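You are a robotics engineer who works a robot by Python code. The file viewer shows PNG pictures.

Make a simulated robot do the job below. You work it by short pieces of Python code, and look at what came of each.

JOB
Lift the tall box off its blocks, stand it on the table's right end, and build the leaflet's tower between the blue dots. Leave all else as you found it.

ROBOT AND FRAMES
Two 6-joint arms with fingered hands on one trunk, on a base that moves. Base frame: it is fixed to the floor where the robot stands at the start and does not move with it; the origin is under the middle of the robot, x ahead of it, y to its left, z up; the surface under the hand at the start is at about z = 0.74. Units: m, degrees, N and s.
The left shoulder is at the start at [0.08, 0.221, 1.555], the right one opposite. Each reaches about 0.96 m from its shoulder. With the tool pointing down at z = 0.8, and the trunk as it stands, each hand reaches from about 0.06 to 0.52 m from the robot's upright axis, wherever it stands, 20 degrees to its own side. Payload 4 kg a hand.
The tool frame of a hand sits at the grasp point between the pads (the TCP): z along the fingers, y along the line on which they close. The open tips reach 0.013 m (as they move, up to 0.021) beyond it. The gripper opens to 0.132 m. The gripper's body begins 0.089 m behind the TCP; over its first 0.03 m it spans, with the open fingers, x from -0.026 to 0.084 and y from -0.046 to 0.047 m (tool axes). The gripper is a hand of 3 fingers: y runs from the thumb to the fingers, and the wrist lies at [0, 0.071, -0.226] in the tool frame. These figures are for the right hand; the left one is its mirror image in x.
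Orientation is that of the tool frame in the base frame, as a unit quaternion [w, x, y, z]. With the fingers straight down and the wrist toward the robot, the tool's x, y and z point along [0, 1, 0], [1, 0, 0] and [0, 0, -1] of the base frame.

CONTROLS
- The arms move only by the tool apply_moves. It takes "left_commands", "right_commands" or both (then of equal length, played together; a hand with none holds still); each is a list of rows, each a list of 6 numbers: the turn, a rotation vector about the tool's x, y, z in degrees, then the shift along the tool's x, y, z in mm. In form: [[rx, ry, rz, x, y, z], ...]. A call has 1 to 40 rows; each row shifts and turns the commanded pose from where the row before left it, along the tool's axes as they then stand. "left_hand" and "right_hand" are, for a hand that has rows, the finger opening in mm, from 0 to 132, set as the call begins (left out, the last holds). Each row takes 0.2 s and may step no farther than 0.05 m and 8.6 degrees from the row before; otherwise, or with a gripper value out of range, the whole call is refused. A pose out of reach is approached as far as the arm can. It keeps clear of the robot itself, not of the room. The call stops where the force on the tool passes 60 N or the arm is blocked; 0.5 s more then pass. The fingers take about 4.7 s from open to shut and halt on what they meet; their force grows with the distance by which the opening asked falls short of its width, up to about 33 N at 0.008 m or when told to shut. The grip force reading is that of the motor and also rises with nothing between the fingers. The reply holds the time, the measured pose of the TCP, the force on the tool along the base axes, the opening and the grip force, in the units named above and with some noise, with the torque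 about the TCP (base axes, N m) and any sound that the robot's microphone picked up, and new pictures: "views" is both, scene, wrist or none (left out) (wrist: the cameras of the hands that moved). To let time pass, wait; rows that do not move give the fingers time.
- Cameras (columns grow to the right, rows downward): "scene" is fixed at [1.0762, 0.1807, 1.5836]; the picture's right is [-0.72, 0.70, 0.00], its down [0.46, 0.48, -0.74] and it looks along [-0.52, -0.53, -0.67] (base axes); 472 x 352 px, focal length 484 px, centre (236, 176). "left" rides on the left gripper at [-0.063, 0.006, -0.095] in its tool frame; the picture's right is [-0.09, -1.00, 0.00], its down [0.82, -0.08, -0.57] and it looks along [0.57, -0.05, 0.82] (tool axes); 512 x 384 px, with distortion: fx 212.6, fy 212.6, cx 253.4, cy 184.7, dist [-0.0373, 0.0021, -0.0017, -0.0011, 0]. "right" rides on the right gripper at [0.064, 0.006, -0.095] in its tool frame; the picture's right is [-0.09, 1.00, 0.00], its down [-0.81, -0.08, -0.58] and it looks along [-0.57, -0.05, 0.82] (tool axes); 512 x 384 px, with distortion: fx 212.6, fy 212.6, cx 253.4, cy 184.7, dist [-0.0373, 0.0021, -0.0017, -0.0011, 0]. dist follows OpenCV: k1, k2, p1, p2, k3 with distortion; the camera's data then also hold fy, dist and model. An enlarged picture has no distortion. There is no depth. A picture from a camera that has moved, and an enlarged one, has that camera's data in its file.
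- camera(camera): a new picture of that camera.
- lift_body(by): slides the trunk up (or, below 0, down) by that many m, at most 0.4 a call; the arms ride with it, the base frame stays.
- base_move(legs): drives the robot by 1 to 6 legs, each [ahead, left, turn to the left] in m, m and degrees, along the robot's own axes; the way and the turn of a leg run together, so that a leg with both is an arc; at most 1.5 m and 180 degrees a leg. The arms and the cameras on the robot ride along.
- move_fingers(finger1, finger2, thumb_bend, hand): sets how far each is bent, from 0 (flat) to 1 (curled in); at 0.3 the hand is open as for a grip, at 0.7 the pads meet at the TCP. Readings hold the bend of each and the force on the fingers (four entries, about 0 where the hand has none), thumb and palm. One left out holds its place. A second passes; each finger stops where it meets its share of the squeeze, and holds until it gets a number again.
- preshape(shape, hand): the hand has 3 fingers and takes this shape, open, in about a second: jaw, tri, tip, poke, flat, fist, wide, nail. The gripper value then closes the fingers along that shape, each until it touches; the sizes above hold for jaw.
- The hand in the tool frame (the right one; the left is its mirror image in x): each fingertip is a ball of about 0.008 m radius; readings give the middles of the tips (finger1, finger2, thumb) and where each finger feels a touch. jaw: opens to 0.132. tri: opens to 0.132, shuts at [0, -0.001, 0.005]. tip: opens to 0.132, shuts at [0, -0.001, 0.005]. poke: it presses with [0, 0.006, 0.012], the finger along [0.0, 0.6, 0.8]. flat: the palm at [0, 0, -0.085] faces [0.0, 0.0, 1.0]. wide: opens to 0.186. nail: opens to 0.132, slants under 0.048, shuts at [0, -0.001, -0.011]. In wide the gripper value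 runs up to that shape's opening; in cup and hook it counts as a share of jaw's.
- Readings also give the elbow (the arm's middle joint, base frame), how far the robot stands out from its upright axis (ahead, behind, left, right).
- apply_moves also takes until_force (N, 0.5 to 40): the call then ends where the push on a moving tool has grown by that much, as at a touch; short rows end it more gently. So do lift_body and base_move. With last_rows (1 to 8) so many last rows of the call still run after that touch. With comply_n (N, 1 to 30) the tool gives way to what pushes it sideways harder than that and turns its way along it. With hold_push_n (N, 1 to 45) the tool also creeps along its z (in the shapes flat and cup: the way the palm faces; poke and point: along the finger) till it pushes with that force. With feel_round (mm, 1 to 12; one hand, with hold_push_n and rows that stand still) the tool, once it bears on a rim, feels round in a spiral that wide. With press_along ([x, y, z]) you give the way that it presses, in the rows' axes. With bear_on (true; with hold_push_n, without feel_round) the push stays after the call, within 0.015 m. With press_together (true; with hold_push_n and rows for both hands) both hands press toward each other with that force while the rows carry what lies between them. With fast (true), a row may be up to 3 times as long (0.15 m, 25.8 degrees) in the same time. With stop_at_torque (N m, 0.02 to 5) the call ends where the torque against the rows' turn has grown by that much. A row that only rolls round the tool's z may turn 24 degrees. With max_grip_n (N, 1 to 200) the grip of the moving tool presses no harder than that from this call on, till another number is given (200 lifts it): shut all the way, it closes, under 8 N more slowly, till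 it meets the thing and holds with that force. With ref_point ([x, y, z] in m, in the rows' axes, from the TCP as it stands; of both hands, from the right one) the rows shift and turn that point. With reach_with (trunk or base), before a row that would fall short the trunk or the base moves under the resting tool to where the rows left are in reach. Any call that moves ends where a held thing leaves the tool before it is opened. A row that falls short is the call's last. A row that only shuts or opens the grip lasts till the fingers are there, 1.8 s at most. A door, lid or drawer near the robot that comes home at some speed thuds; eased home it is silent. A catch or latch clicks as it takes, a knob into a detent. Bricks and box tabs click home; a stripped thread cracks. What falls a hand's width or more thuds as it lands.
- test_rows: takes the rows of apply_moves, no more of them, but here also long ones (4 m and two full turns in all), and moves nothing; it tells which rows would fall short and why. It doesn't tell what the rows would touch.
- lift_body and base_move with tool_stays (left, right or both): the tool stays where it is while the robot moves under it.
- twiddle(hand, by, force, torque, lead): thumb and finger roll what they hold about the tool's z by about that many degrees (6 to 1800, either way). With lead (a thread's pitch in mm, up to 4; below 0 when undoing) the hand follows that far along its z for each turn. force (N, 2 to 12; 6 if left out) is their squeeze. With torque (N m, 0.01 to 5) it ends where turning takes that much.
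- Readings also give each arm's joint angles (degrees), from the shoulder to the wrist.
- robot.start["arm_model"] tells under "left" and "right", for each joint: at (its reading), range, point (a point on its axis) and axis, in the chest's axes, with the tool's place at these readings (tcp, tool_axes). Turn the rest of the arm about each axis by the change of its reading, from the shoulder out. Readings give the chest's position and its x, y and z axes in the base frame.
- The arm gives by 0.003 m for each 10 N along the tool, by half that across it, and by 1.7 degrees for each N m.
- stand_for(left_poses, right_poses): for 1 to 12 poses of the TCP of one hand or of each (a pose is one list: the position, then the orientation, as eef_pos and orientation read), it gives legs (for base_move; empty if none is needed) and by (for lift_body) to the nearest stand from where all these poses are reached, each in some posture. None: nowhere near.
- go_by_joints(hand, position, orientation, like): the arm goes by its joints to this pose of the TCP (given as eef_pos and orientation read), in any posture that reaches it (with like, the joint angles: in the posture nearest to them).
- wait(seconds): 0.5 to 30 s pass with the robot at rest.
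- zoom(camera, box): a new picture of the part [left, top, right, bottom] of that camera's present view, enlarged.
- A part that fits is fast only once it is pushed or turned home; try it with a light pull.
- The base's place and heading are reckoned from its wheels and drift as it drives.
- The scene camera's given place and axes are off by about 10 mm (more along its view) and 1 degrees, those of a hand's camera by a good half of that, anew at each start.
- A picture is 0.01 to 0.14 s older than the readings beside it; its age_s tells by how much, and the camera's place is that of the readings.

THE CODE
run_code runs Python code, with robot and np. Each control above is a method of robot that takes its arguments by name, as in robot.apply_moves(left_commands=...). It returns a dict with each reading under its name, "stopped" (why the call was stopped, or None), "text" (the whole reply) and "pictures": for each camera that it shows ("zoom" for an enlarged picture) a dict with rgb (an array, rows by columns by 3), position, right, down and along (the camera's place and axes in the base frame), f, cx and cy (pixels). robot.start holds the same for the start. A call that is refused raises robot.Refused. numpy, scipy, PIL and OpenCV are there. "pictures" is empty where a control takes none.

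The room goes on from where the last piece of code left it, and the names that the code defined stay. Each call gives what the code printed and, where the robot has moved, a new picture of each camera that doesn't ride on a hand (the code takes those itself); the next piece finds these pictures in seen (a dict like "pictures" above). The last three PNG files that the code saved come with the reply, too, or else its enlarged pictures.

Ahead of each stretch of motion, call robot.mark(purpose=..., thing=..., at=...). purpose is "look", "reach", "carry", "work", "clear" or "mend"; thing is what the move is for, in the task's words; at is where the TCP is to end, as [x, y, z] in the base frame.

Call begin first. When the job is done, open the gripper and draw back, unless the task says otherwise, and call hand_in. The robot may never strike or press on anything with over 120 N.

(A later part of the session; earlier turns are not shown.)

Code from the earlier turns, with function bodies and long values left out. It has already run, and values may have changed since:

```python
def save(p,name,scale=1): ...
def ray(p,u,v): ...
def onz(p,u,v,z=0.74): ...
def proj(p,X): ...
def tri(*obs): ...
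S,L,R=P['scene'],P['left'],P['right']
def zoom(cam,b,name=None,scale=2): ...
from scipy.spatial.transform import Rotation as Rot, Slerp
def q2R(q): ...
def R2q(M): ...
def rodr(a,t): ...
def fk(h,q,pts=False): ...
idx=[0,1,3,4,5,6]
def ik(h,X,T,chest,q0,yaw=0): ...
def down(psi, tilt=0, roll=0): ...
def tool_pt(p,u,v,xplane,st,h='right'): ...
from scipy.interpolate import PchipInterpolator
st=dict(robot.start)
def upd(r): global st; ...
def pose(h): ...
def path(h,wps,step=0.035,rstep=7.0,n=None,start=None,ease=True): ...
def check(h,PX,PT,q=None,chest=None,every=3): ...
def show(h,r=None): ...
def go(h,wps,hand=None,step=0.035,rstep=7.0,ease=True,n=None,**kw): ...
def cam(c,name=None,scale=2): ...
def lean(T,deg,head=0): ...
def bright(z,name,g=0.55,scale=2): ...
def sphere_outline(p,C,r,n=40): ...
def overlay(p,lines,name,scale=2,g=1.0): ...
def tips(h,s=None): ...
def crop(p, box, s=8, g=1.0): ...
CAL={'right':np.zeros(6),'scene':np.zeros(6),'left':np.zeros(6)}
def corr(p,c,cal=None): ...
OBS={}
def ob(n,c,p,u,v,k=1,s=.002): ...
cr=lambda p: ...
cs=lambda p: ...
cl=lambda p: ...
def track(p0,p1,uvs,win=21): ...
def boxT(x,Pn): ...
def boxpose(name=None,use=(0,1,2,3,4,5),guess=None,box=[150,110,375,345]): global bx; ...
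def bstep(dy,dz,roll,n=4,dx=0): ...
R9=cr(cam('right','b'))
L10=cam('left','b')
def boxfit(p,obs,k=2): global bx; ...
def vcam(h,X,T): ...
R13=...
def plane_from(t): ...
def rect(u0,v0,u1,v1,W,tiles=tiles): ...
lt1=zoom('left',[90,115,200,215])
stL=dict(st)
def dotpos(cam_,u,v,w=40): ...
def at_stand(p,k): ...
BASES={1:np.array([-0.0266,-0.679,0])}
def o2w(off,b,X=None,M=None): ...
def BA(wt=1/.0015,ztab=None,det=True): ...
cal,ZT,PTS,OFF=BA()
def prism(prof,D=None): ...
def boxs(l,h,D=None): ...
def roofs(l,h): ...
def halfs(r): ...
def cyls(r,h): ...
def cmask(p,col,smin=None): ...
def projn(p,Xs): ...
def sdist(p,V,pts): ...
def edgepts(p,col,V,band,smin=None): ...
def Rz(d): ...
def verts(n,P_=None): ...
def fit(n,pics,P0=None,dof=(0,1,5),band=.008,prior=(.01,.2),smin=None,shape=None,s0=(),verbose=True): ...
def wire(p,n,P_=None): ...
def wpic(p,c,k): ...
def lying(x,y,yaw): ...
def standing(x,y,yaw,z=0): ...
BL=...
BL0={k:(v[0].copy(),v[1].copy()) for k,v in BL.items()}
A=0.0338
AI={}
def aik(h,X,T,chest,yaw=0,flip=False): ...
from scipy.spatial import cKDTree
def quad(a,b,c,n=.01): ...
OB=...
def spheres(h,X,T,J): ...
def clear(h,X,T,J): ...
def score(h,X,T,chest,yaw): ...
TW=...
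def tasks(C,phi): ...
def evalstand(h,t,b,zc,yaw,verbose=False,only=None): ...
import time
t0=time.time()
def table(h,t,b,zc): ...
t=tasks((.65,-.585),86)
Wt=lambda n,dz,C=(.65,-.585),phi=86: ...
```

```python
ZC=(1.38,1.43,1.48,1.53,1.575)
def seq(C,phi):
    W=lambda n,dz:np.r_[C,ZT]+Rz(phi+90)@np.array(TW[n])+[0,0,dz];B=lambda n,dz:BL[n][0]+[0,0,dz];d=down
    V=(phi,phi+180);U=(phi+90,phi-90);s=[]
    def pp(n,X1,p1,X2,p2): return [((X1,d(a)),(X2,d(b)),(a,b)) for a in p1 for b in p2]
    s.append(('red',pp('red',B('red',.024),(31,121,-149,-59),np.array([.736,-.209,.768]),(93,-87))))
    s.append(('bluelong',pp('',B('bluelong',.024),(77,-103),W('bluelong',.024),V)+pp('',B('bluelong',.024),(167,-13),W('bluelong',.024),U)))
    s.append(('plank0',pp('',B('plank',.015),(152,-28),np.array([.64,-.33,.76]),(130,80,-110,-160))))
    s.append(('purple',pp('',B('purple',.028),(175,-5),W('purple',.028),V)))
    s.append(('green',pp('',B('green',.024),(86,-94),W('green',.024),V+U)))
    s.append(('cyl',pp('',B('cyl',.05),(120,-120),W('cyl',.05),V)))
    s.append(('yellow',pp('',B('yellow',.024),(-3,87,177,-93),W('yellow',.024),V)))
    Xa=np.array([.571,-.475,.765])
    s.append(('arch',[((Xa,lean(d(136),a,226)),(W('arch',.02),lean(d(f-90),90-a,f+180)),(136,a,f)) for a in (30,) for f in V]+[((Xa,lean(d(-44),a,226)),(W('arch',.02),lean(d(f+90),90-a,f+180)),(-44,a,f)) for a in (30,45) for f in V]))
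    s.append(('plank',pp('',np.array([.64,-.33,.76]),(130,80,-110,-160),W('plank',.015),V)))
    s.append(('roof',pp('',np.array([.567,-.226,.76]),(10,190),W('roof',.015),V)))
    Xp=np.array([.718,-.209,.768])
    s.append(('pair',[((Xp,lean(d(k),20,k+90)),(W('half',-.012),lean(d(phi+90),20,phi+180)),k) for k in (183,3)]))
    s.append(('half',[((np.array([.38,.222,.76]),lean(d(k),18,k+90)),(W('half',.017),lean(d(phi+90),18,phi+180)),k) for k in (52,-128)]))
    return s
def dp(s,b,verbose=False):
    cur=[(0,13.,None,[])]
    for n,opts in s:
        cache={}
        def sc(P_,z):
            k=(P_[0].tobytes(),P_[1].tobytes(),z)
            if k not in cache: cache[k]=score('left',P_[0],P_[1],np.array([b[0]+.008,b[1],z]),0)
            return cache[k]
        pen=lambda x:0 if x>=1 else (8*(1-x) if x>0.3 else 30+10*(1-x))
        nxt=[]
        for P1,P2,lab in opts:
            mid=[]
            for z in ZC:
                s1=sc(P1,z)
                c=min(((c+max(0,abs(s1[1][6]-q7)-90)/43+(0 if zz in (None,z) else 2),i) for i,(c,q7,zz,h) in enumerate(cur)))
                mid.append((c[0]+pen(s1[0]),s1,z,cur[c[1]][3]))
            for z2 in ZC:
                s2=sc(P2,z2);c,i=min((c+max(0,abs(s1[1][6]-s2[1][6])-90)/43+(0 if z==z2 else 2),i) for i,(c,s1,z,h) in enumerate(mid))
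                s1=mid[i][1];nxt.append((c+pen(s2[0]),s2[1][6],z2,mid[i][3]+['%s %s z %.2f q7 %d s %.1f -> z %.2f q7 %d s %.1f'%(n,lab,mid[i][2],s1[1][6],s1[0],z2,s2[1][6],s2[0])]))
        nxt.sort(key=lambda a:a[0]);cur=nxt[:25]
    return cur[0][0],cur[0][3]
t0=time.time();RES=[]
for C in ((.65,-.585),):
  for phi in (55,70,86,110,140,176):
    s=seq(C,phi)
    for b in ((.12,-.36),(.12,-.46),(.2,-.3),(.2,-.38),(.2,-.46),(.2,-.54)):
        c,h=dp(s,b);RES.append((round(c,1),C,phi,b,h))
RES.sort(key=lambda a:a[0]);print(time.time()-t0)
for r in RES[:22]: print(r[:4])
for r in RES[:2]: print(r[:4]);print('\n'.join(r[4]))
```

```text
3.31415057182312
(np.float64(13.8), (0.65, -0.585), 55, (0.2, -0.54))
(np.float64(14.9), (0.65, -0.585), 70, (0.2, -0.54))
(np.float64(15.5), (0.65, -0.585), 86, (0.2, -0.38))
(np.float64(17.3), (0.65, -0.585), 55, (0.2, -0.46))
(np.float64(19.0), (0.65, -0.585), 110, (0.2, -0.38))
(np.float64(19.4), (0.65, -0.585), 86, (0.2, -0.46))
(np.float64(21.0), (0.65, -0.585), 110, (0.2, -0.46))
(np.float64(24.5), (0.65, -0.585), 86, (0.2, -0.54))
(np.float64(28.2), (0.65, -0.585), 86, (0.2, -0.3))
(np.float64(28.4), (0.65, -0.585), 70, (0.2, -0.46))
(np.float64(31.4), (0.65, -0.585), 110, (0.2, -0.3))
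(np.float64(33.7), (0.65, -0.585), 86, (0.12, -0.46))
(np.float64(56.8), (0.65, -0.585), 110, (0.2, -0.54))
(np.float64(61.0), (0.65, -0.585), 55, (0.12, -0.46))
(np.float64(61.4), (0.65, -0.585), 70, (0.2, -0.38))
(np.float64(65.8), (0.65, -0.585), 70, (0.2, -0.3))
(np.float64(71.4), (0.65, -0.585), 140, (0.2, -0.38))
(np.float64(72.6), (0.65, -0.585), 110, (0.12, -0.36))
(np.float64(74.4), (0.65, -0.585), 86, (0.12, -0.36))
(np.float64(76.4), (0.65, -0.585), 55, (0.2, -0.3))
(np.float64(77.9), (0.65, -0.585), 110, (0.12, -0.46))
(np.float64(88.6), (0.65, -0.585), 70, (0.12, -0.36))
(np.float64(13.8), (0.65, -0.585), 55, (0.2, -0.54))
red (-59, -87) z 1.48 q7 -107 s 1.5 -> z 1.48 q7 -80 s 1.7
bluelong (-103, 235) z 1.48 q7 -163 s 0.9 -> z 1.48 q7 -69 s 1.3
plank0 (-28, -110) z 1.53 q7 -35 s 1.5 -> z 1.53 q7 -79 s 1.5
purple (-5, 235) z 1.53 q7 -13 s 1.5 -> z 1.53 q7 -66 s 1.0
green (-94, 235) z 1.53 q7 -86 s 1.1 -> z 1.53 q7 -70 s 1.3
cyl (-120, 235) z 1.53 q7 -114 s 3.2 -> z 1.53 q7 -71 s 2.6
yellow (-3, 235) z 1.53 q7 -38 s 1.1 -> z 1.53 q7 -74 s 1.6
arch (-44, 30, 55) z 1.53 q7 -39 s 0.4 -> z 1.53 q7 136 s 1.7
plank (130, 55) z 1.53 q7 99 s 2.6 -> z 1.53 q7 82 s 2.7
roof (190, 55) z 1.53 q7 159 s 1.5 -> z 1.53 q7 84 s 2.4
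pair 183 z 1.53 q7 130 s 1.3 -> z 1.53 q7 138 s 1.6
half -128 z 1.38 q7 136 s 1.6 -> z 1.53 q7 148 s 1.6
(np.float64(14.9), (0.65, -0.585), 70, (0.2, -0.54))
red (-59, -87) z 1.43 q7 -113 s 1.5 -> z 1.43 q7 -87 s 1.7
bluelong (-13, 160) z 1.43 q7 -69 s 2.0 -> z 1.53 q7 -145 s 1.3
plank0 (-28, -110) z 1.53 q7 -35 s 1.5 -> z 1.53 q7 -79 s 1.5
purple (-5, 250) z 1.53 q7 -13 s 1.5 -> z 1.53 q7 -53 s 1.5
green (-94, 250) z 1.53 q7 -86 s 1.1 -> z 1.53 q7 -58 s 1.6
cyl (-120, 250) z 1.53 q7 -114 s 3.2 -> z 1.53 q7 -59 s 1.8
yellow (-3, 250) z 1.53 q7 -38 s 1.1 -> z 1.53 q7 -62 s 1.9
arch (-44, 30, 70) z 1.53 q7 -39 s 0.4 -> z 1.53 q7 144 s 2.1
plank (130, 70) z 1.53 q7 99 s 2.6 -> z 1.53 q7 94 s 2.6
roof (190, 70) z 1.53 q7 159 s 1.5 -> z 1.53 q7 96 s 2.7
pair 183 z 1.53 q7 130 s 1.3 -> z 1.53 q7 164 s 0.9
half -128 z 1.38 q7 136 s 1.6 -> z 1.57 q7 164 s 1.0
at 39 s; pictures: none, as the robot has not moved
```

```python
def chest(): return np.array(st['chest position']),st['robot x, y, heading'][2]
def acheck(h,PX,PT,every=4,cy=None):
    c,yaw=cy or chest();out=[]
    for i,(X,T) in enumerate(zip(PX,PT)):
        s=score(h,X,T,c,yaw);out.append(s)
        if every and (i%every==0 or i==len(PX)-1): print(i,X.round(3),s[1][idx].round(0),'mg %.0f rs %.0f c %.0f %s'%(s[2],s[3]*1000,s[4]*1000,s[5]))
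    dq=np.abs(np.diff([s[1] for s in out],axis=0)).max()
    k=np.argmin([s[4] for s in out])
    print('rows',len(PX)-1,'min margin %.0f reach %.0f clear %.0f (%s) max dq %.0f'%(min(s[2] for s in out),min(s[3] for s in out)*1000,out[k][4]*1000,out[k][5],dq));return out
wps=[([.24,-1.13,1.09],lean(down(100),6,0)),([.06,-1.30,1.07],down(68))]
rows,PX,PT=path('right',wps,.04);acheck('right',PX,PT,2)
t=robot.test_rows(right_commands=rows)['text'];print(t)
if 'would fall short' not in t:
    robot.mark(purpose='clear',thing='leaflet',at=wps[-1][0])
    go('right',wps,step=.04)
    R14=cr(cam('right'));bright(R14,'a',.6)
    print(proj(R14,[.4,-.54,.1]))
```

```text
0 [ 0.29  -0.871  1.09 ] [ -18.  -34.  146.  -32.  -83. -111.] mg 1 rs 434 c 214 stand
2 [ 0.289 -0.917  1.09 ] [  -5.  -35.  146.  -28.  -80. -119.] mg 1 rs 437 c 227 stand
4 [ 0.278 -0.999  1.09 ] [  19.  -32.  145.  -21.  -77. -133.] mg 2 rs 432 c 259 box
6 [ 0.259 -1.073  1.09 ] [  36.  -27.  143.  -18.  -78. -143.] mg 4 rs 417 c 267 box
8 [ 0.236 -1.14   1.09 ] [  48.  -21.  139.  -17.  -80. -148.] mg 8 rs 395 c 281 box
10 [ 0.196 -1.199  1.087] [  60.  -15.  134.  -17.  -82. -151.] mg 13 rs 368 c 305 box
12 [ 0.135 -1.253  1.079] [  73.  -10.  128.  -17.  -82. -154.] mg 18 rs 338 c 341 stand
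14 [ 0.073 -1.292  1.072] [  82.   -5.  122.  -17.  -81. -155.] mg 17 rs 307 c 336 stand
15 [ 0.06 -1.3   1.07] [  84.   -4.  121.  -18.  -80. -155.] mg 17 rs 300 c 336 stand
rows 15 min margin 1 reach 300 clear 214 (stand) max dq 12
right hand would fall short: row 4, 5, 6, 7, 8, 9, 10, 11, 12, 13, 14, 15 (row 4: the arm would meet the robot's body; short by 0.012 m and 1.0 degrees; another posture of the arm reaches the last pose; with reach_with the robot looks for a place from which the rows are in reach)
right fingertips at the last pose, as now bent (base frame): [[0.076, -1.226, 1.063], [0.098, -1.235, 1.063], [0.032, -1.369, 1.063]]
at 39 s; pictures: scene
```

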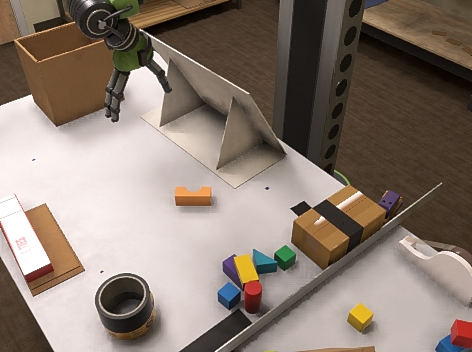

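```python
for wps in ([([.36,-1.05,1.09],lean(down(112),10,10)),([.28,-1.24,1.07],down(88)),([.07,-1.34,1.05],down(68))],
            [([.42,-1.05,1.09],lean(down(112),10,10)),([.32,-1.28,1.07],down(88)),([.07,-1.40,1.05],down(68))]):
    rows,PX,PT=path('right',wps,.045);acheck('right',PX,PT,3)
    t=robot.test_rows(right_commands=rows)['text'];print(t)
    if 'would fall short' not in t:
        robot.mark(purpose='clear',thing='leaflet',at=wps[-1][0])
        go('right',wps,step=.045)
        R14=cr(cam('right'));bright(R14,'a',.6)
        print(proj(R14,[.4,-.54,.1]));break
```

```text
0 [ 0.29  -0.871  1.09 ] [ -18.  -34.  146.  -32.  -83. -111.] mg 1 rs 434 c 214 stand
3 [ 0.339 -0.952  1.09 ] [   4.  -25.  140.  -26.  -82. -125.] mg 7 rs 405 c 212 stand
6 [ 0.359 -1.069  1.09 ] [  23.  -14.  133.  -24.  -83. -135.] mg 14 rs 362 c 227 box
9 [ 0.313 -1.193  1.077] [  43.   -5.  123.  -24.  -85. -142.] mg 24 rs 310 c 232 box
12 [ 0.238 -1.276  1.064] [  57.   -0.  116.  -25.  -83. -144.] mg 28 rs 276 c 278 box
15 [ 0.12  -1.33   1.054] [  76.    1.  113.  -20.  -79. -150.] mg 22 rs 261 c 334 stand
17 [ 0.07 -1.34  1.05] [  83.    1.  112.  -18.  -77. -153.] mg 19 rs 256 c 339 stand
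rows 17 min margin 1 reach 256 clear 211 (stand) max dq 9
every row is in reach
right fingertips at the last pose, as now bent (base frame): [[0.086, -1.266, 1.043], [0.108, -1.275, 1.043], [0.042, -1.409, 1.044]]
right t 43.2 pos [ 0.0715 -1.3388  1.0485] psi 68.2 z [ 0.005  0.003 -1.   ] F [-0.3, -0.2, 0.5] M [-0.02, 0.02, -0.02] open 0.1305 grip 0.0 ff [0.0, 0.0, 0.1, 0.0, 0.0, 0.1] q [84.1, 0.4, 0.0, 111.9, -17.3, -76.4, -153.9] stopped None
[456.4862  35.5638]
at 43 s; pictures: scene, a.png
```

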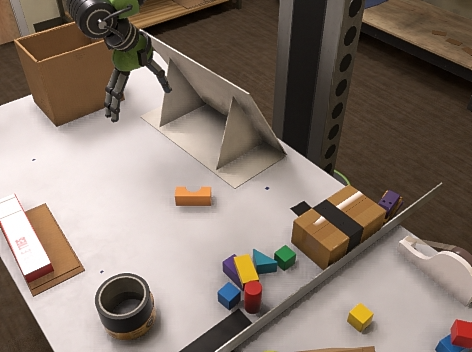

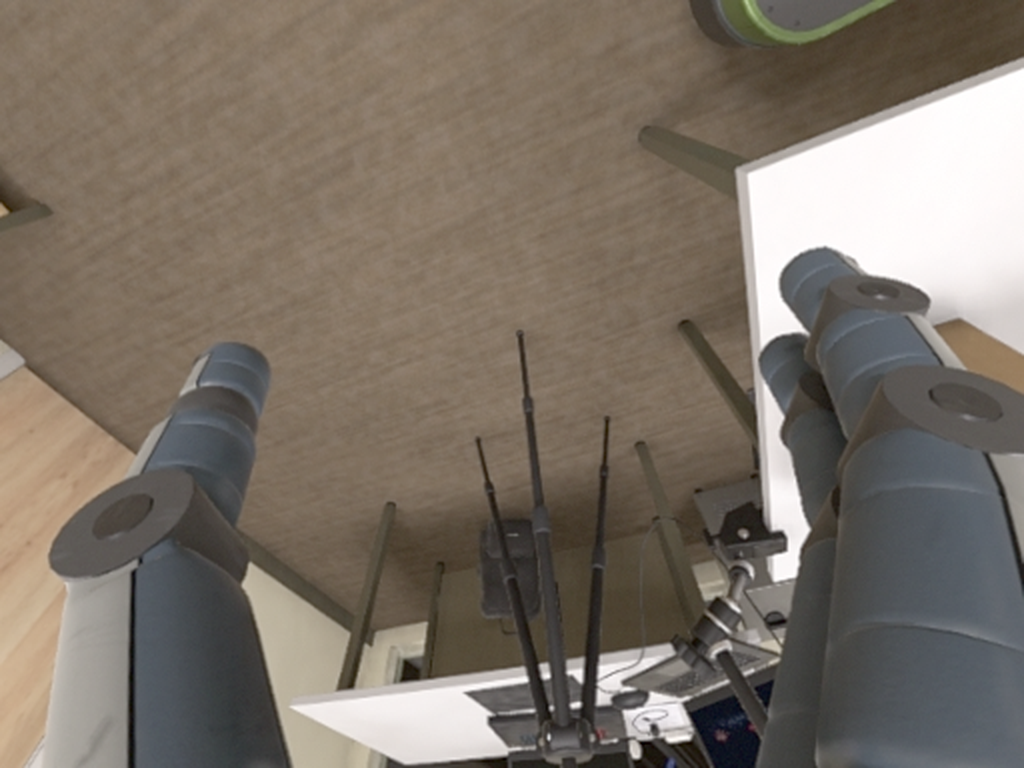

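```python
print('floor seen to',onz(R14,420,62,0),onz(R14,500,36,0),'leg',onz(R14,324,67,0),'tripod',onz(R14,260,167,0))
RES=[]
for C in ((.63,-.60),(.65,-.585)):
  for phi in (40,50,60,70,80):
    s=seq(C,phi)
    for b in ((.18,-.52),(.18,-.58),(.22,-.46),(.22,-.52),(.22,-.58)):
        c,h=dp(s,b);RES.append((round(c,1),C,phi,b,h))
RES.sort(key=lambda a:a[0])
for r in RES[:14]: print(r[:4])
for r in RES[:1]: print(r[:4]);print('\n'.join(r[4]))
def mk(C,phi):
    t=tasks(C,phi)
    t['put arch']=[(Wt('arch',.02,C,phi),lean(down(phi+k),a,phi+hd),(k,a,hd)) for k,a,hd in ((-90,55,180),(90,55,0),(90,45,180),(90,60,180))]
    t['get arch']=[(np.array([.571,-.475,.765]),lean(down(k),a,226),(k,a)) for k,a in ((136,35),(136,25),(-44,45),(-44,30))]
    t['get pair']=[(np.array([.718,-.209,.768]),lean(down(k),20,k+90),k) for k in (183,3)]
    t['tip half']=[(np.array([.36,.235,.775]),lean(down(k),a,hd),(k,a)) for k,a,hd in ((142,15,52),(-38,0,0))]
    t['get half']=[(np.array([.38,.222,.76]),lean(down(k),18,k+90),k) for k in (52,-128)]
    t['tip roof']=[(np.array([.58,-.222,.775]),lean(down(k),a,10),(k,a)) for k,a in ((10,0),(190,0))]
    return t
table('left',mk((.645,-.59),60),(.21,-.54),1.51)
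print('estop',onz(R9,347,114,ZT+.01),onz(R9,334,122,ZT+.005),onz(wpic(L10,'left',1),206,284,ZT+.01))
```

```text
floor seen to [ 0.4763 -0.6323  0.    ] [ 0.5309 -0.2692  0.    ] leg [ 0.2875 -1.0589  0.    ] tripod [ 0.6393 -1.5777  0.    ]
(np.float64(8.1), (0.63, -0.6), 40, (0.22, -0.58))
(np.float64(8.5), (0.65, -0.585), 50, (0.22, -0.58))
(np.float64(8.7), (0.63, -0.6), 50, (0.22, -0.58))
(np.float64(8.7), (0.65, -0.585), 60, (0.22, -0.58))
(np.float64(9.9), (0.63, -0.6), 60, (0.22, -0.52))
(np.float64(9.9), (0.65, -0.585), 60, (0.22, -0.52))
(np.float64(10.2), (0.63, -0.6), 40, (0.22, -0.52))
(np.float64(10.7), (0.65, -0.585), 50, (0.22, -0.52))
(np.float64(11.4), (0.65, -0.585), 40, (0.22, -0.52))
(np.float64(11.5), (0.63, -0.6), 60, (0.22, -0.58))
(np.float64(11.6), (0.63, -0.6), 50, (0.22, -0.52))
(np.float64(11.9), (0.65, -0.585), 40, (0.22, -0.58))
(np.float64(12.4), (0.63, -0.6), 70, (0.22, -0.58))
(np.float64(12.4), (0.65, -0.585), 70, (0.22, -0.58))
(np.float64(8.1), (0.63, -0.6), 40, (0.22, -0.58))
red (-59, -87) z 1.53 q7 -98 s 1.2 -> z 1.53 q7 -76 s 1.7
bluelong (-103, 220) z 1.53 q7 -164 s 0.8 -> z 1.53 q7 -74 s 1.4
plank0 (-28, -110) z 1.53 q7 -40 s 1.7 -> z 1.53 q7 -84 s 1.0
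purple (-5, 40) z 1.53 q7 -18 s 1.5 -> z 1.53 q7 57 s 1.3
green (86, 40) z 1.53 q7 40 s 1.8 -> z 1.53 q7 60 s 1.5
cyl (120, 40) z 1.53 q7 72 s 2.4 -> z 1.53 q7 64 s 2.5
yellow (177, 40) z 1.53 q7 91 s 2.0 -> z 1.53 q7 64 s 1.7
arch (-44, 30, 40) z 1.53 q7 -42 s 1.1 -> z 1.53 q7 131 s 1.4
plank (130, 40) z 1.53 q7 93 s 2.4 -> z 1.53 q7 71 s 1.4
roof (10, 40) z 1.53 q7 -12 s 1.1 -> z 1.53 q7 73 s 1.1
pair 183 z 1.53 q7 125 s 1.3 -> z 1.53 q7 124 s 1.3
half -128 z 1.38 q7 129 s 1.6 -> z 1.53 q7 131 s 1.3
put purple 0: 0.9 q5-7 41 -76 76 rs 66 c 26s | 180: 0.6 q5-7 -38 -84 -63 rs 53 c 17s
put green 0: 1.1 q5-7 40 -81 80 rs 90 c 33s | 180: 0.9 q5-7 -37 -90 -67 rs 77 c 27s
put yellow 0: 1.4 q5-7 40 -86 84 rs 115 c 40s | 180: 1.2 q5-7 -38 -95 -71 rs 102 c 37s
put roof 0: 2.2 q5-7 40 -96 93 rs 150 c 64s | 180: 1.3 q5-7 -39 -104 -81 rs 136 c 64s
put bluelong 0: 1.4 q5-7 43 -71 71 rs 21 c 78s | 90: 0.6 q5-7 -10 -30 -164 rs 64 c 18s | 180: 0.6 q5-7 -39 -76 -59 rs 9 c 78s | 270: -2.1 q5-7 3 -93 4 rs -30 c 104s
put arch (-90, 55, 180): -0.9 q5-7 28 -109 -40 rs -13 c 104r | (90, 55, 0): -0.4 q5-7 -69 -69 -140 rs 43 c -11s | (90, 45, 180): 1.8 q5-7 58 -54 155 rs 105 c 52s | (90, 60, 180): 2.0 q5-7 75 -60 146 rs 61 c 60s
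put pair 90: 0.9 q5-7 38 -34 153 rs 73 c 27s | 270: -1.1 q5-7 10 -93 -17 rs -16 c 99r
put half 90: 1.0 q5-7 30 -39 161 rs 99 c 30s | 270: 0.4 q5-7 10 -101 -13 rs 5 c 130s
get plank 152: 3.2 q5-7 37 -56 111 rs 136 c 94r | -28: 1.0 q5-7 -24 -107 -37 rs 75 c 113s
get purple 175: 2.7 q5-7 22 -37 144 rs 131 c 81r | -5: 0.8 q5-7 -9 -108 -14 rs 53 c 104r
get green 86: 1.8 q5-7 30 -99 48 rs 114 c 54p | -94: 1.1 q5-7 -42 -66 -89 rs 147 c 34p
get cyl 90: 2.5 q5-7 34 -95 56 rs 63 c 85l | 135: 2.3 q5-7 41 -70 92 rs 98 c 70l | 180: 2.8 q5-7 24 -42 142 rs 123 c 84l | -135: 3.1 q5-7 -26 -43 -137 rs 122 c 93r | -90: 3.3 q5-7 -41 -72 -89 rs 95 c 99r
get yellow -3: 2.0 q5-7 -28 -96 -41 rs 35 c 60p | 87: 1.2 q5-7 19 -100 28 rs 27 c 35l | 177: 2.0 q5-7 42 -58 99 rs 88 c 59l | -93: 2.2 q5-7 -36 -47 -117 rs 97 c 66l
get red 31: -1.1 q5-7 -21 -90 -27 rs -16 c 75w | 121: -0.6 q5-7 27 -86 35 rs -8 c 58w | -149: 2.5 q5-7 36 -49 117 rs 63 c 75d | -59: 1.5 q5-7 -40 -57 -104 rs 55 c 46d
get bluelong 77: -3.2 q5-7 4 -94 5 rs -47 c 46w | -103: 0.9 q5-7 -11 -29 -163 rs 50 c 27d | 167: 0.4 q5-7 44 -66 67 rs 5 c 61d | -13: -0.5 q5-7 -41 -69 -53 rs -6 c 61d
get blue 3: 0.7 q5-7 -6 -99 -8 rs 9 c 61r | 93: 1.9 q5-7 37 -85 60 rs 43 c 55r | 183: 2.1 q5-7 16 -34 155 rs 97 c 68r | -87: 2.5 q5-7 -42 -73 -78 rs 61 c 75r
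get half 52: -4.5 q5-7 -25 -89 -4 rs -68 c 34w | -128: -1.8 q5-7 59 -43 104 rs -27 c 47w
get roof 10: -0.0 q5-7 -4 -115 -6 rs 97 c 77p | -170: 1.2 q5-7 11 -35 162 rs 171 c 74p
get arch (136, 35): 1.4 q5-7 57 -63 124 rs 80 c 42s | (136, 25): 1.6 q5-7 50 -55 127 rs 107 c 49s | (-44, 45): -1.0 q5-7 6 -100 -51 rs -14 c 35r | (-44, 30): 0.7 q5-7 2 -109 -38 rs 28 c 63s
get pair 183: 1.3 q5-7 45 -44 136 rs 62 c 39r | 3: -0.4 q5-7 -15 -91 11 rs -5 c 35r
tip half (142, 15): -2.1 q5-7 39 -76 26 rs -31 c 47d | (-38, 0): -0.5 q5-7 -53 -47 -78 rs -7 c 31d
tip roof (10, 0): 0.2 q5-7 -4 -113 -7 rs 92 c 68p | (190, 0): 1.4 q5-7 12 -33 160 rs 164 c 64p
estop [ 0.7475 -0.0639  0.7539] [ 0.7599 -0.0955  0.7489] [ 0.7083 -0.0506  0.7539]
at 43 s; pictures: none, as the robot has not moved
```

```python
robot.mark(purpose='reach',thing='red cube',at=(BL['red'][0]+[0,0,.025]).tolist())
r=upd(robot.base_move(legs=[[0.245,0.15,0]]));show('left');print(st['robot x, y, heading'],st['chest position'],st['stands out'])
L20=cam('left','a')
BASES[2]=np.r_[st['robot x, y, heading'][:2],0]
print([(n,(proj(cl(L20),PTS[n])*2).round(0)) for n in ('a1','a6','t_B','g1','bl1','y1')])
```

```text
left t 45.8 pos [ 0.8441 -0.4548  0.9852] psi -0.5 z [-0.003  0.    -1.   ] F [0.8, 0.0, 0.2] M [0.03, 0.03, -0.03] open 0.1319 grip 0.0 ff [0.1, 0.0, 0.0, 0.0, 0.0, 0.1] q [-12.6, 48.4, 0.0, 27.3, 8.9, -114.8, 13.5] stopped None
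[0.2185, -0.5336, -0.4] [0.2251, -0.5334, 1.5541] [0.757, 0.29, 0.306, 0.739]
[('a1', array([894., 251.])), ('a6', array([863., 161.])), ('t_B', array([515., 182.])), ('g1', array([759., 449.])), ('bl1', array([622., 435.])), ('y1', array([717., 551.]))]
at 46 s; pictures: scene, a.png
```

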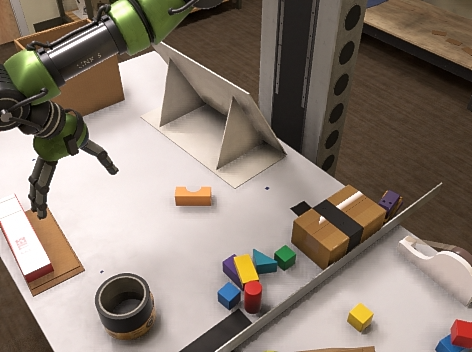

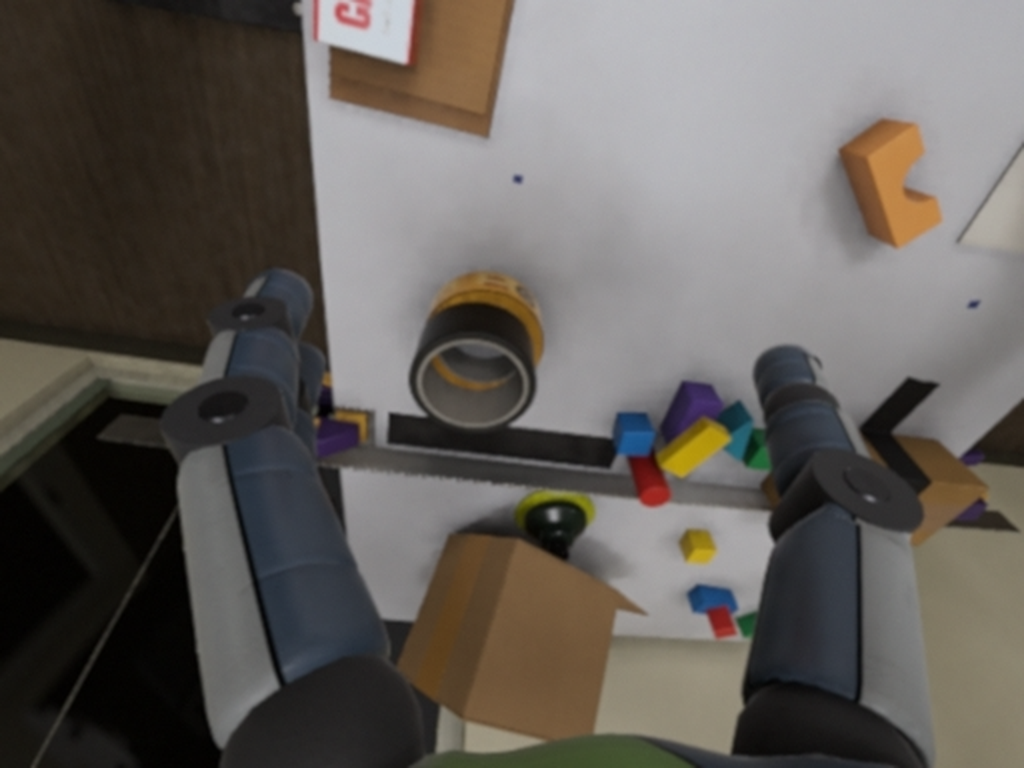

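```python
za=at_stand(zoom('left',[400,45,510,165],'a'),2);zb2=at_stand(zoom('left',[245,180,395,330],'b'),2)
z_,u,v=dotpos('left',259,89.5);ob('t_B','left',at_stand(z_,2),u,v,1,.0015)
l20=cl(L20)
print(tri((l20,645/2,612/2),(cl(L),265,84)))
for a in ((612,588),(593,735),(465,715),(520,541)):
    for nm,b in (('L',(442,57)),('L',(228,283))):
        X,r=tri((l20,a[0]/2,a[1]/2),(cl(L),b[0]/2,b[1]/2))
        if r.max()<.006: print(a,nm,b,X,r)
    for b in ((653,512),(737,505),(756,587),(668,597)):
        X,r=tri((l20,a[0]/2,a[1]/2),(R13,b[0]/2,b[1]/2))
        if r.max()<.006: print(a,'R13',b,X,r)
```

```text
left 259 89.5 [240 180  30  29 746] [-0.9717  0.143 ]
(array([0.6231, 0.0622, 0.8218]), array([0.0015, 0.0015]))
(612, 588) L (442, 57) [0.6768 0.0143 0.813 ] [0.0035 0.0035]
(612, 588) R13 (737, 505) [0.6764 0.0262 0.8101] [0.0019 0.0019]
(593, 735) L (228, 283) [0.7194 0.0764 0.9586] [0.0057 0.0057]
(465, 715) R13 (668, 597) [ 0.8608 -0.0476  0.9688] [0.0004 0.0004]
at 46 s; pictures: a.png, b.png
```

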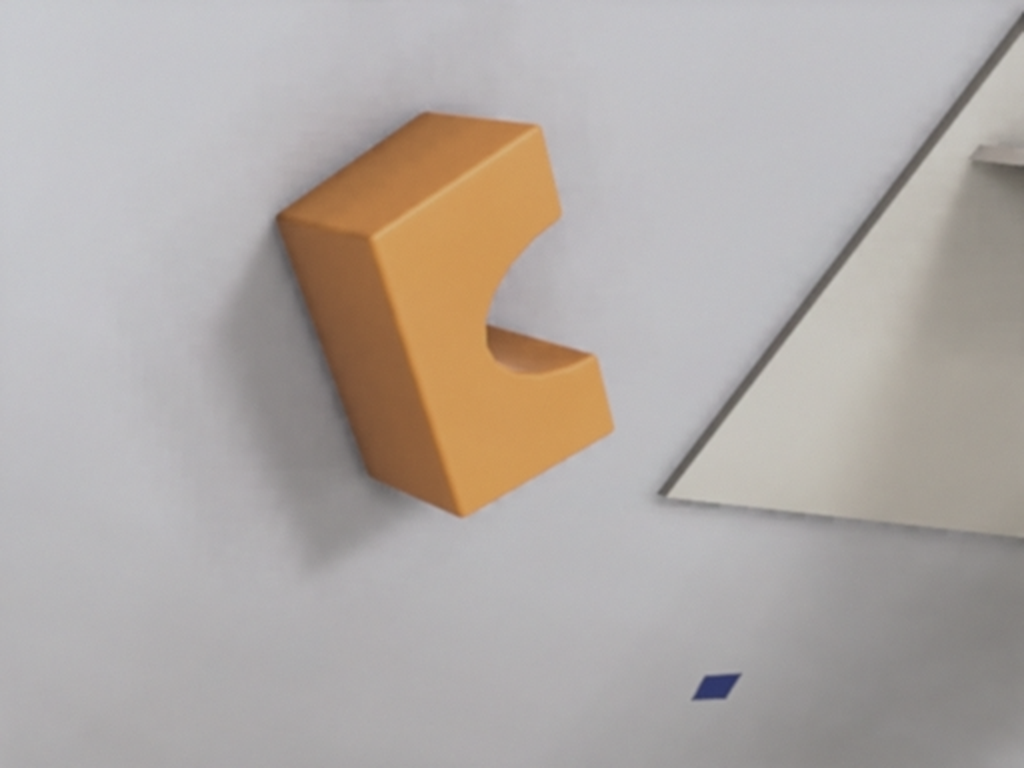

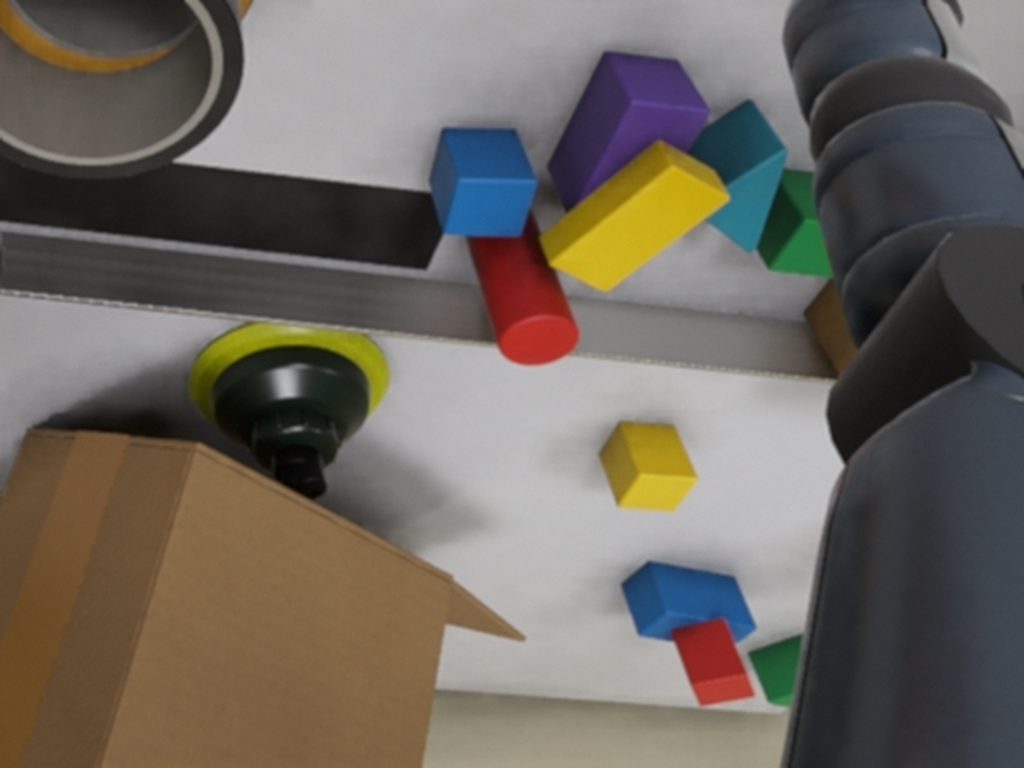

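```python
for n,uv in dict(a1=(463,519),a2=(615,430),a3=(596,355),a4=(562,215),a5=(541,125),a6=(372,238),t_b6=(276,215),t_b1=(367,474),t_A=(716.5,687)).items(): ob(n,'left',za,*uv,2)
for n,uv in dict(bl1=(458,178),bl2=(538,180),bl3=(521,237),bl4=(444,235),y4=(633,476),y1=(698,477),y2=(674,511),y3=(618,508),r1=(694,682),r2=(743,674),r3=(755,696),r4=(701,706),t_y=(618,421)).items():
    if n!='t_y': ob(n,'left',zb2,*uv,2)
for k in ('st2','card'): OBS[k]=[o for o in OBS[k] if o[0]!='scene']
cal,ZTn,PTS,OFF=BA();CAL.update(cal)
OB['lbox']=np.r_[quad([.676,.02,.812],[.72,.076,.96],[.82,-.10,.82]),quad([.676,.02,.812],[.72,.076,.96],[.74,.10,.77]),quad([.676,.02,.812],[.622,.061,.824],[.74,.10,.77]),quad([.72,.076,.96],[.86,-.048,.969],[.79,.16,.92]),quad([.735,-.085,.775],[.805,-.085,.775],[.735,-.02,.775])]
OBn=sum([[k]*len(v) for k,v in OB.items()],[]);KD=cKDTree(np.vstack(list(OB.values())))
print({k:PTS[k] for k in ('t_A','t_B','t_C','y1','y3','r1','r3','bl1','bl3')})
```

```text
{'right': array([-0.0017, -0.0006,  0.0067, -0.0025, -0.0018,  0.0089]), 'scene': array([ 0.0081, -0.0025, -0.0083, -0.013 ,  0.0009, -0.0035]), 'left': array([-0.0085, -0.0003, -0.0098, -0.0139, -0.0067,  0.0028])} table 0.744151378014014 0.0019986745590377525 rad 0.0072552115908063415 off {1: array([-0.0008,  0.0003,  0.0044]), 2: array([0.0025, 0.0001, 0.0049])} sd [0.0006 0.0007 0.0011 0.0021 0.0021 0.0022 0.0031 0.0033 0.0032 0.0028
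 0.0027 0.0023 0.0008 0.001  0.0013 0.0018 0.003  0.0031] cost 30.253246151310396
('rms 0.62', [('t_B', 'r', 1.8), ('t_C', 'r', 1.2), ('y3', 'l', 1.1), ('y3', 'l', 1.0), ('y4', 'l', 1.0), ('y4', 'l', 2.7), ('r1', 'l', 1.7), ('r1', 'l', 1.0), ('r2', 'l', 1.9), ('r4', 'l', 1.1), ('t_disp', 'l', 1.2)], array([-1.6, -1.8, -0.5, -2.7, -2.8, -1.2,  0.6,  0.5,  0.7, -0.1,  0.1,
        0.2,  0.5,  0.9,  0.5, -0.6,  0.5,  1.8,  0.7,  0.3, -0. ,  0.2,
       -0.2, -0.2,  0.4,  0.1,  0.2]))
{'t_A': array([ 0.4082, -0.3823,  0.7442]), 't_B': array([ 0.8477, -0.4506,  0.7444]), 't_C': array([ 0.7788, -0.8914,  0.744 ]), 'y1': array([ 0.5353, -0.0182,  0.7767]), 'y3': array([0.5701, 0.0135, 0.7777]), 'r1': array([0.4884, 0.1475, 0.8101]), 'r3': array([0.4458, 0.158 , 0.8113]), 'bl1': array([ 0.7188, -0.2272,  0.7776]), 'bl3': array([ 0.6841, -0.1959,  0.7781])}
at 46 s; pictures: none, as the robot has not moved
```

```python
ZT=0.744
def w2o(X=None,M=None,k=2):
    Ri=rodr([0,0,1],-OFF[k][2])
    return Ri@M if M is not None else BASES[k]+Ri@(np.array(X)-BASES[k]-[OFF[k][0],OFF[k][1],0])
def cs(p):
    q=corr(p,'scene');q['position']=w2o(q['position']);q['right'],q['down'],q['along']=w2o(M=np.c_[q['right'],q['down'],q['along']]).T;return q
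BL={k:(w2o(v[0]),w2o(M=v[1])) for k,v in BL0.items()}
for k in ('red','plank'): BL[k][0][2]=ZT+A
for k in ('roof','arch','half'): BL[k][0][2]=ZT+A/2
ms=[]
for p,s_ in ((L,robot.start),(lt1,stL),(L20,st)):
    T=q2R(s_['left_orientation']);ms.append((T.T@(p['position']-s_['left_eef_pos']),T.T@np.c_[p['right'],p['down'],p['along']]));print(ms[-1][0],ms[-1][1][:,2])
MP=np.mean([m[0] for m in ms],0);MM=Rot.from_matrix([m[1] for m in ms]).mean().as_matrix()
def hp(p=None):
    p=p or robot.camera(camera='left')['pictures']['left']
    T=Rot.from_matrix(np.c_[p['right'],p['down'],p['along']]@MM.T).as_matrix();return p['position']-T@MP,T
def psi_of(T): return np.degrees(np.arctan2(T[1,1],T[0,1]))
def yaw_of(M): return np.degrees(np.arctan2(M[1,0],M[0,0]))
def near(a,ref,m): return a+m*np.round((ref-a)/m)
def mv(wps,hand=None,step=.035,rstep=7.5,pre=0,ease=True,test=True,minc=.012,dry=False,**kw):
    rows,PX,PT=path('left',wps,step,rstep,start=hp(),ease=ease);rows=[[0]*6]*pre+rows
    if test:
        out=acheck('left',PX,PT,4 if dry else 0)
        if len(rows)<=40:
            t=robot.test_rows(left_commands=rows)['text']
            if 'would fall short' in t: print(t);assert dry
        assert dry or min(s[4] for s in out)>minc
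    if dry: return
    a={} if hand is None else {'left_hand':hand}
    for i in range(0,len(rows),40):
        upd(robot.apply_moves(left_commands=rows[i:i+40],**a,**kw))
        if st['stopped']: break
    X,T=hp()
    print('t',st['t'],'at',X,'err',((X-PX[-1])*1000).round(1),np.degrees(Rot.from_matrix(T@PT[-1].T).as_rotvec()).round(1),'read',((st['left_eef_pos']-X)*1000).round(1),'F',st['left_contact_force'],'open',st['left_opening'],'ff',st['left_finger forces'],'q7',st['left_joint angles'][6],'chest z',st['chest position'][2],st['stopped'])
    for l in st['text'].split('\n'):
        if 'sound' in l.lower() or 'heard' in l.lower(): print('  ',l)
def zoomat(c,X,half):
    f=cl if c=='left' else cs;p=f(robot.camera(camera=c)['pictures'][c]);u,v=proj(p,X);H,W=p['rgb'].shape[:2]
    w=max(half*p['f']/((np.array(X)-p['position'])@p['along']),W/12);w=min(w,W/2);h=w*H/W;u=np.clip(u,w,W-w);v=np.clip(v,h,H-h)
    return f(robot.zoom(camera=c,box=[float(u-w),float(v-h),float(u+w),float(v+h)])['pictures']['zoom'])
def ctr(n,P_=None): return verts(n,P_).mean(0)
def look(n,cams=('left',),name='ab',half=.06,**kw):
    ps=[zoomat(c,ctr(n),half) for c in cams]
    if len(ps)>1:
        for p in ps: fit(n,[p],**kw)
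    P_=fit(n,ps,**kw)
    for p,nm in zip(ps,name): overlay(p,wire(p,n,P_),nm)
    return P_
robot.mark(purpose='reach',thing='red cube',at=(BL['red'][0]+[0,0,.025]).tolist())
upd(robot.lift_body(by=-0.054));print(st['chest position'])
g=BL['red'][0]+[0,0,.025];ps=near(yaw_of(BL['red'][1]),-59,90)
mv([([.66,-.17,.92],lean(down(-28),8,20)),([.51,.05,.90],down(-50)),(g+[0,0,.045],down(ps))],hand=58,step=.045)
BL['red']=look('red',('left','scene'))
```

```text
[-0.0626  0.0062 -0.0936] [ 0.5698 -0.0524  0.8201]
[-0.0638  0.007  -0.0944] [ 0.5715 -0.0514  0.819 ]
[-0.0642  0.0072 -0.0946] [ 0.5737 -0.0552  0.8172]
[0.2232, -0.5342, 1.4999]
rows 19 min margin -17 reach 5 clear 87 (disp) max dq 12
left hand would fall short: row 1, 2, 3, 4, 5, 6, 7, 8, 9, 10, 11, 12, 13, 14, 15, 16, 17, 18, 19 (row 1: joint 5 at its end (1 is at the shoulder); short by 0.011 m and 1.0 degrees; another posture of the arm reaches the last pose; with reach_with the robot looks for a place from which the rows are in reach)
left fingertips at the last pose, as now bent (base frame): [[0.496, 0.082, 0.843], [0.516, 0.094, 0.843], [0.43, 0.216, 0.844]]
Traceback (most recent call last):
  File "code49", line 53, in <module>
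    mv([([.66,-.17,.92],lean(down(-28),8,20)),([.51,.05,.90],down(-50)),(g+[0,0,.045],down(ps))],hand=58,step=.045)
    ~~^^^^^^^^^^^^^^^^^^^^^^^^^^^^^^^^^^^^^^^^^^^^^^^^^^^^^^^^^^^^^^^^^^^^^^^^^^^^^^^^^^^^^^^^^^^^^^^^^^^^^^^^^^^^^
  File "code49", line 27, in mv
    if 'would fall short' in t: print(t);assert dry
                                                ^^^
AssertionError
at 47 s; pictures: scene
```

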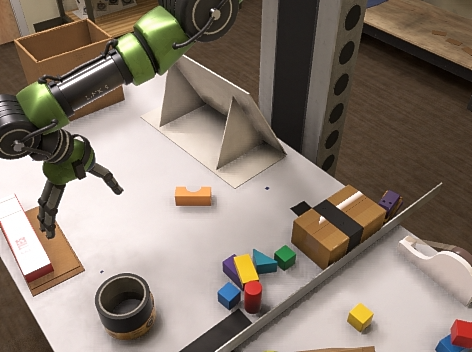

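```python
from scipy.ndimage import maximum_filter1d,gaussian_filter1d
def path(h,wps,step=0.035,rstep=7.5,n=None,start=None,ease=True,cy=None):
    X0,T0=pose(h) if start is None else start;c,yaw=cy or chest()
    Xs=[X0]+[np.array(w[0],float) for w in wps];Ts=[T0]
    for w in wps: Ts.append(Ts[-1] if w[1] is None else w[1])
    s=[0];stp=[]
    for i in range(1,len(Xs)):
        a=np.degrees(Rot.from_matrix(Ts[i-1].T@Ts[i]).magnitude());stp.append(wps[i-1][2] if len(wps[i-1])>2 else step)
        s.append(s[-1]+max(np.linalg.norm(Xs[i]-Xs[i-1])/stp[-1],a/rstep,1e-3))
    s=np.array(s);K=max(20,int(s[-1]*6));u=np.clip(np.linspace(0,s[-1],K),0,s[-1]);DX=PchipInterpolator(s,np.array(Xs))(u);DT=Slerp(s,Rot.from_matrix(Ts))(u).as_matrix()
    sh=c+Rz(yaw)@AI[h]['J'][1];az=np.degrees(np.arctan2(DX[:,1]-sh[1],DX[:,0]-sh[0]));need=np.zeros(K)
    for i in range(K):
        for a in range(0,40):
            q,mg,rs,J=aik(h,DX[i],lean(DT[i],a,az[i]),c,yaw)
            if q[5]>-111 and rs>.008: break
        need[i]=a
    if need.max()>0 and s[-1]>5:
        ln_=gaussian_filter1d(maximum_filter1d(need,9),4);ramp=np.minimum(u,s[-1]-u)*7;ln_=np.minimum(ln_,ramp)
        DT=np.array([lean(T,a,z) for T,a,z in zip(DT,ln_,az)]);print('lean up to %.0f'%ln_.max())
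    RT=Rot.from_matrix(DT);seg=np.clip(np.searchsorted(s,(u[1:]+u[:-1])/2)-1,0,len(stp)-1)
    d=np.maximum(np.linalg.norm(np.diff(DX,axis=0),axis=1)/np.array(stp)[seg],np.degrees((RT[:-1].inv()*RT[1:]).magnitude())/rstep)+1e-6;L_=np.r_[0,np.cumsum(d)]
    N=n or max(1,int(np.ceil(L_[-1]-.01)))+(2 if ease else 0)
    while True:
        w=np.ones(N)
        if ease and N>=4: w[0]=w[-1]=.35;w[1]=w[-2]=.7
        v=np.clip(np.r_[0,np.cumsum(w)]/w.sum()*L_[-1],0,L_[-1]);PX=np.array([np.interp(v,L_,DX[:,k]) for k in range(3)]).T;PT=Slerp(L_,RT)(v).as_matrix()
        rows=np.array([np.r_[np.degrees(Rot.from_matrix(PT[i].T@PT[i+1]).as_rotvec()),PT[i].T@(PX[i+1]-PX[i])*1000] for i in range(N)])
        if np.linalg.norm(rows[:,:3],axis=1).max()<8.5 and np.linalg.norm(rows[:,3:],axis=1).max()<49: break
        N+=1
    return rows.tolist(),PX,PT
wps=[([.74,-.23,.90],down(-30)),([.54,.02,.89],down(-52)),(g+[0,0,.045],down(ps))]
mv(wps,step=.045,dry=True)
mv(wps,hand=58,step=.045)
BL['red']=look('red',('left','scene'))
```

```text
lean up to 26
0 [ 0.843 -0.454  0.932] [ -13.   49.   26.    9. -114.   13.] mg 1 rs 5 c 187 rolls
4 [ 0.801 -0.348  0.914] [  -5.   19.   77.   -7. -118.   -9.] mg -3 rs 112 c 120 stand
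8 [ 0.723 -0.203  0.899] [   8.    4.   92.  -28. -109.  -41.] mg 6 rs 168 c 114 stand
12 [ 0.608 -0.067  0.894] [  29.    3.   92.  -40. -104.  -80.] mg 11 rs 168 c 141 stand
16 [0.507 0.076 0.878] [  54.    5.   88.  -38.  -80. -106.] mg 35 rs 151 c 137 disp
19 [0.468 0.152 0.848] [  64.   12.   74.  -37.  -66. -113.] mg 43 rs 101 c 87 disp
rows 19 min margin -6 reach 5 clear 87 (disp) max dq 14
left hand would fall short: row 1, 2, 3, 4, 5, 6, 7, 8, 9, 10, 11, 12, 13, 14, 15, 16, 17, 18, 19 (row 1: joint 5 at its end (1 is at the shoulder); short by 0.01 m and 2.0 degrees; another posture of the arm reaches the last pose; with reach_with the robot looks for a place from which the rows are in reach)
left fingertips at the last pose, as now bent (base frame): [[0.496, 0.082, 0.843], [0.517, 0.094, 0.843], [0.43, 0.216, 0.843]]
lean up to 26
rows 19 min margin -6 reach 5 clear 87 (disp) max dq 14
left hand would fall short: row 1, 2, 3, 4, 5, 6, 7, 8, 9, 10, 11, 12, 13, 14, 15, 16, 17, 18, 19 (row 1: joint 5 at its end (1 is at the shoulder); short by 0.01 m and 2.0 degrees; another posture of the arm reaches the last pose; with reach_with the robot looks for a place from which the rows are in reach)
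left fingertips at the last pose, as now bent (base frame): [[0.496, 0.082, 0.843], [0.517, 0.094, 0.843], [0.43, 0.216, 0.843]]
Traceback (most recent call last):
  File "code50", line 34, in <module>
    mv(wps,hand=58,step=.045)
    ~~^^^^^^^^^^^^^^^^^^^^^^^
  File "code49", line 27, in mv
    if 'would fall short' in t: print(t);assert dry
                                                ^^^
AssertionError
at 47 s; pictures: scene
```

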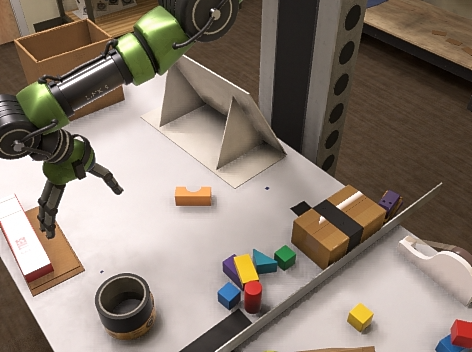

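```python
def jw(P0,P1,n=8,bump=0,h='left',cy=None):
    c,yaw=cy or chest();q0=aik(h,*P0,c,yaw)[0];q1=aik(h,np.array(P1[0]),P1[1],c,yaw)[0]
    F=lambda q:(lambda X,T:(c+Rz(yaw)@X,Rot.from_matrix(Rz(yaw)@T)))(*fk(h,q))
    e=[(np.array(P_[0])-F(q)[0],(Rot.from_matrix(P_[1])*F(q)[1].inv()).as_rotvec()) for P_,q in ((P0,q0),(P1,q1))];out=[]
    for t in np.linspace(0,1,n+1)[1:]:
        X,R_=F(q0+(q1-q0)*t);out.append((X+e[0][0]*(1-t)+e[1][0]*t+[0,0,bump*np.sin(np.pi*t)],(Rot.from_rotvec(e[0][1]*(1-t)+e[1][1]*t)*R_).as_matrix()))
    return out
wps=jw(hp(),(g+[0,0,.045],down(ps)),bump=.02)
mv(wps,step=.045,dry=True)
mv(wps,hand=58,step=.045)
BL['red']=look('red',('left','scene'))
```

```text
lean up to 13
0 [ 0.843 -0.454  0.932] [ -13.   49.   26.    9. -114.   13.] mg 1 rs 5 c 187 rolls
4 [ 0.873 -0.371  0.916] [  -4.   30.   59.    4. -109.   -1.] mg 6 rs 59 c 147 rolls
8 [ 0.872 -0.2    0.896] [  13.   35.   47.   -7. -102.  -30.] mg 13 rs 34 c 92 lbox
12 [ 0.799 -0.045  0.879] [ 30.  28.  57. -17. -91. -58.] mg 24 rs 55 c 17 lbox
16 [0.671 0.071 0.86 ] [ 45.  20.  65. -26. -80. -84.] mg 35 rs 76 c 39 lbox
20 [0.512 0.141 0.849] [  60.   14.   72.  -34.  -69. -107.] mg 46 rs 95 c 107 disp
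22 [0.468 0.152 0.848] [  64.   12.   74.  -37.  -66. -113.] mg 43 rs 101 c 87 disp
rows 22 min margin -1 reach 5 clear 11 (lbox) max dq 13
lean up to 13
rows 22 min margin -1 reach 5 clear 11 (lbox) max dq 13
Traceback (most recent call last):
  File "code51", line 11, in <module>
    mv(wps,hand=58,step=.045)
    ~~^^^^^^^^^^^^^^^^^^^^^^^
  File "code49", line 28, in mv
    assert dry or min(s[4] for s in out)>minc
           ^^^^^^^^^^^^^^^^^^^^^^^^^^^^^^^^^^
AssertionError
at 47 s; pictures: scene
```

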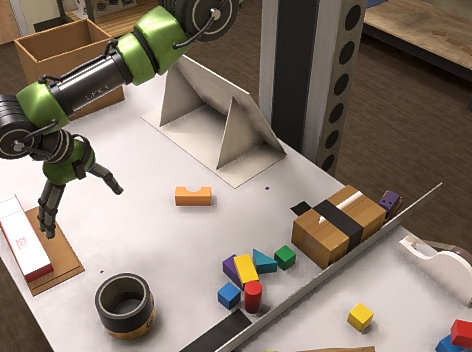

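```python
def clear(h,X,T,J):
    X=np.array(X);P_,r=spheres(h,X,T,J);tab=(P_[:,2]-r-ZT).min()
    P_=np.r_[P_,[X+T@v for v in ([0,.035,0],[0,-.035,0],[0,.05,-.05],[0,-.05,-.05],[0,0,.01])]];r=np.r_[r,.022,.015,.026,.018,.025]
    d,i=KD.query(P_);k=(d-r).argmin();return min((d-r)[k],tab),OBn[i[k]]
wps=jw(hp(),([.73,-.24,.90],lean(down(-38),14,10)),n=5)+[([.53,.02,.89],down(-54)),(g+[0,0,.045],down(ps))]
mv(wps,step=.045,dry=True)
mv(wps,hand=58,step=.045,minc=.03)
BL['red']=look('red',('left','scene'))
```

```text
lean up to 14
0 [ 0.843 -0.454  0.932] [ -13.   49.   26.    9. -114.   13.] mg 1 rs 5 c 79 rolls
4 [ 0.844 -0.394  0.9  ] [  -8.   27.   63.   -2. -110.   -2.] mg 5 rs 69 c 26 rolls
8 [ 0.759 -0.264  0.893] [   1.   10.   85.  -24. -110.  -36.] mg 5 rs 139 c 27 rolls
12 [ 0.641 -0.14   0.898] [  19.   -1.   98.  -35. -106.  -68.] mg 9 rs 194 c 83 rail
16 [0.541 0.001 0.891] [ 43.  -0.  96. -39. -90. -97.] mg 25 rs 184 c 91 lbox
20 [0.473 0.139 0.853] [  62.   10.   77.  -37.  -68. -112.] mg 45 rs 111 c 80 disp
21 [0.468 0.152 0.848] [  64.   12.   74.  -37.  -66. -113.] mg 43 rs 101 c 78 disp
rows 21 min margin -1 reach 5 clear 11 (rolls) max dq 11
lean up to 14
rows 21 min margin -1 reach 5 clear 11 (rolls) max dq 11
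Traceback (most recent call last):
  File "code52", line 8, in <module>
    mv(wps,hand=58,step=.045,minc=.03)
    ~~^^^^^^^^^^^^^^^^^^^^^^^^^^^^^^^^
  File "code49", line 28, in mv
    assert dry or min(s[4] for s in out)>minc
           ^^^^^^^^^^^^^^^^^^^^^^^^^^^^^^^^^^
AssertionError
at 47 s; pictures: scene
```

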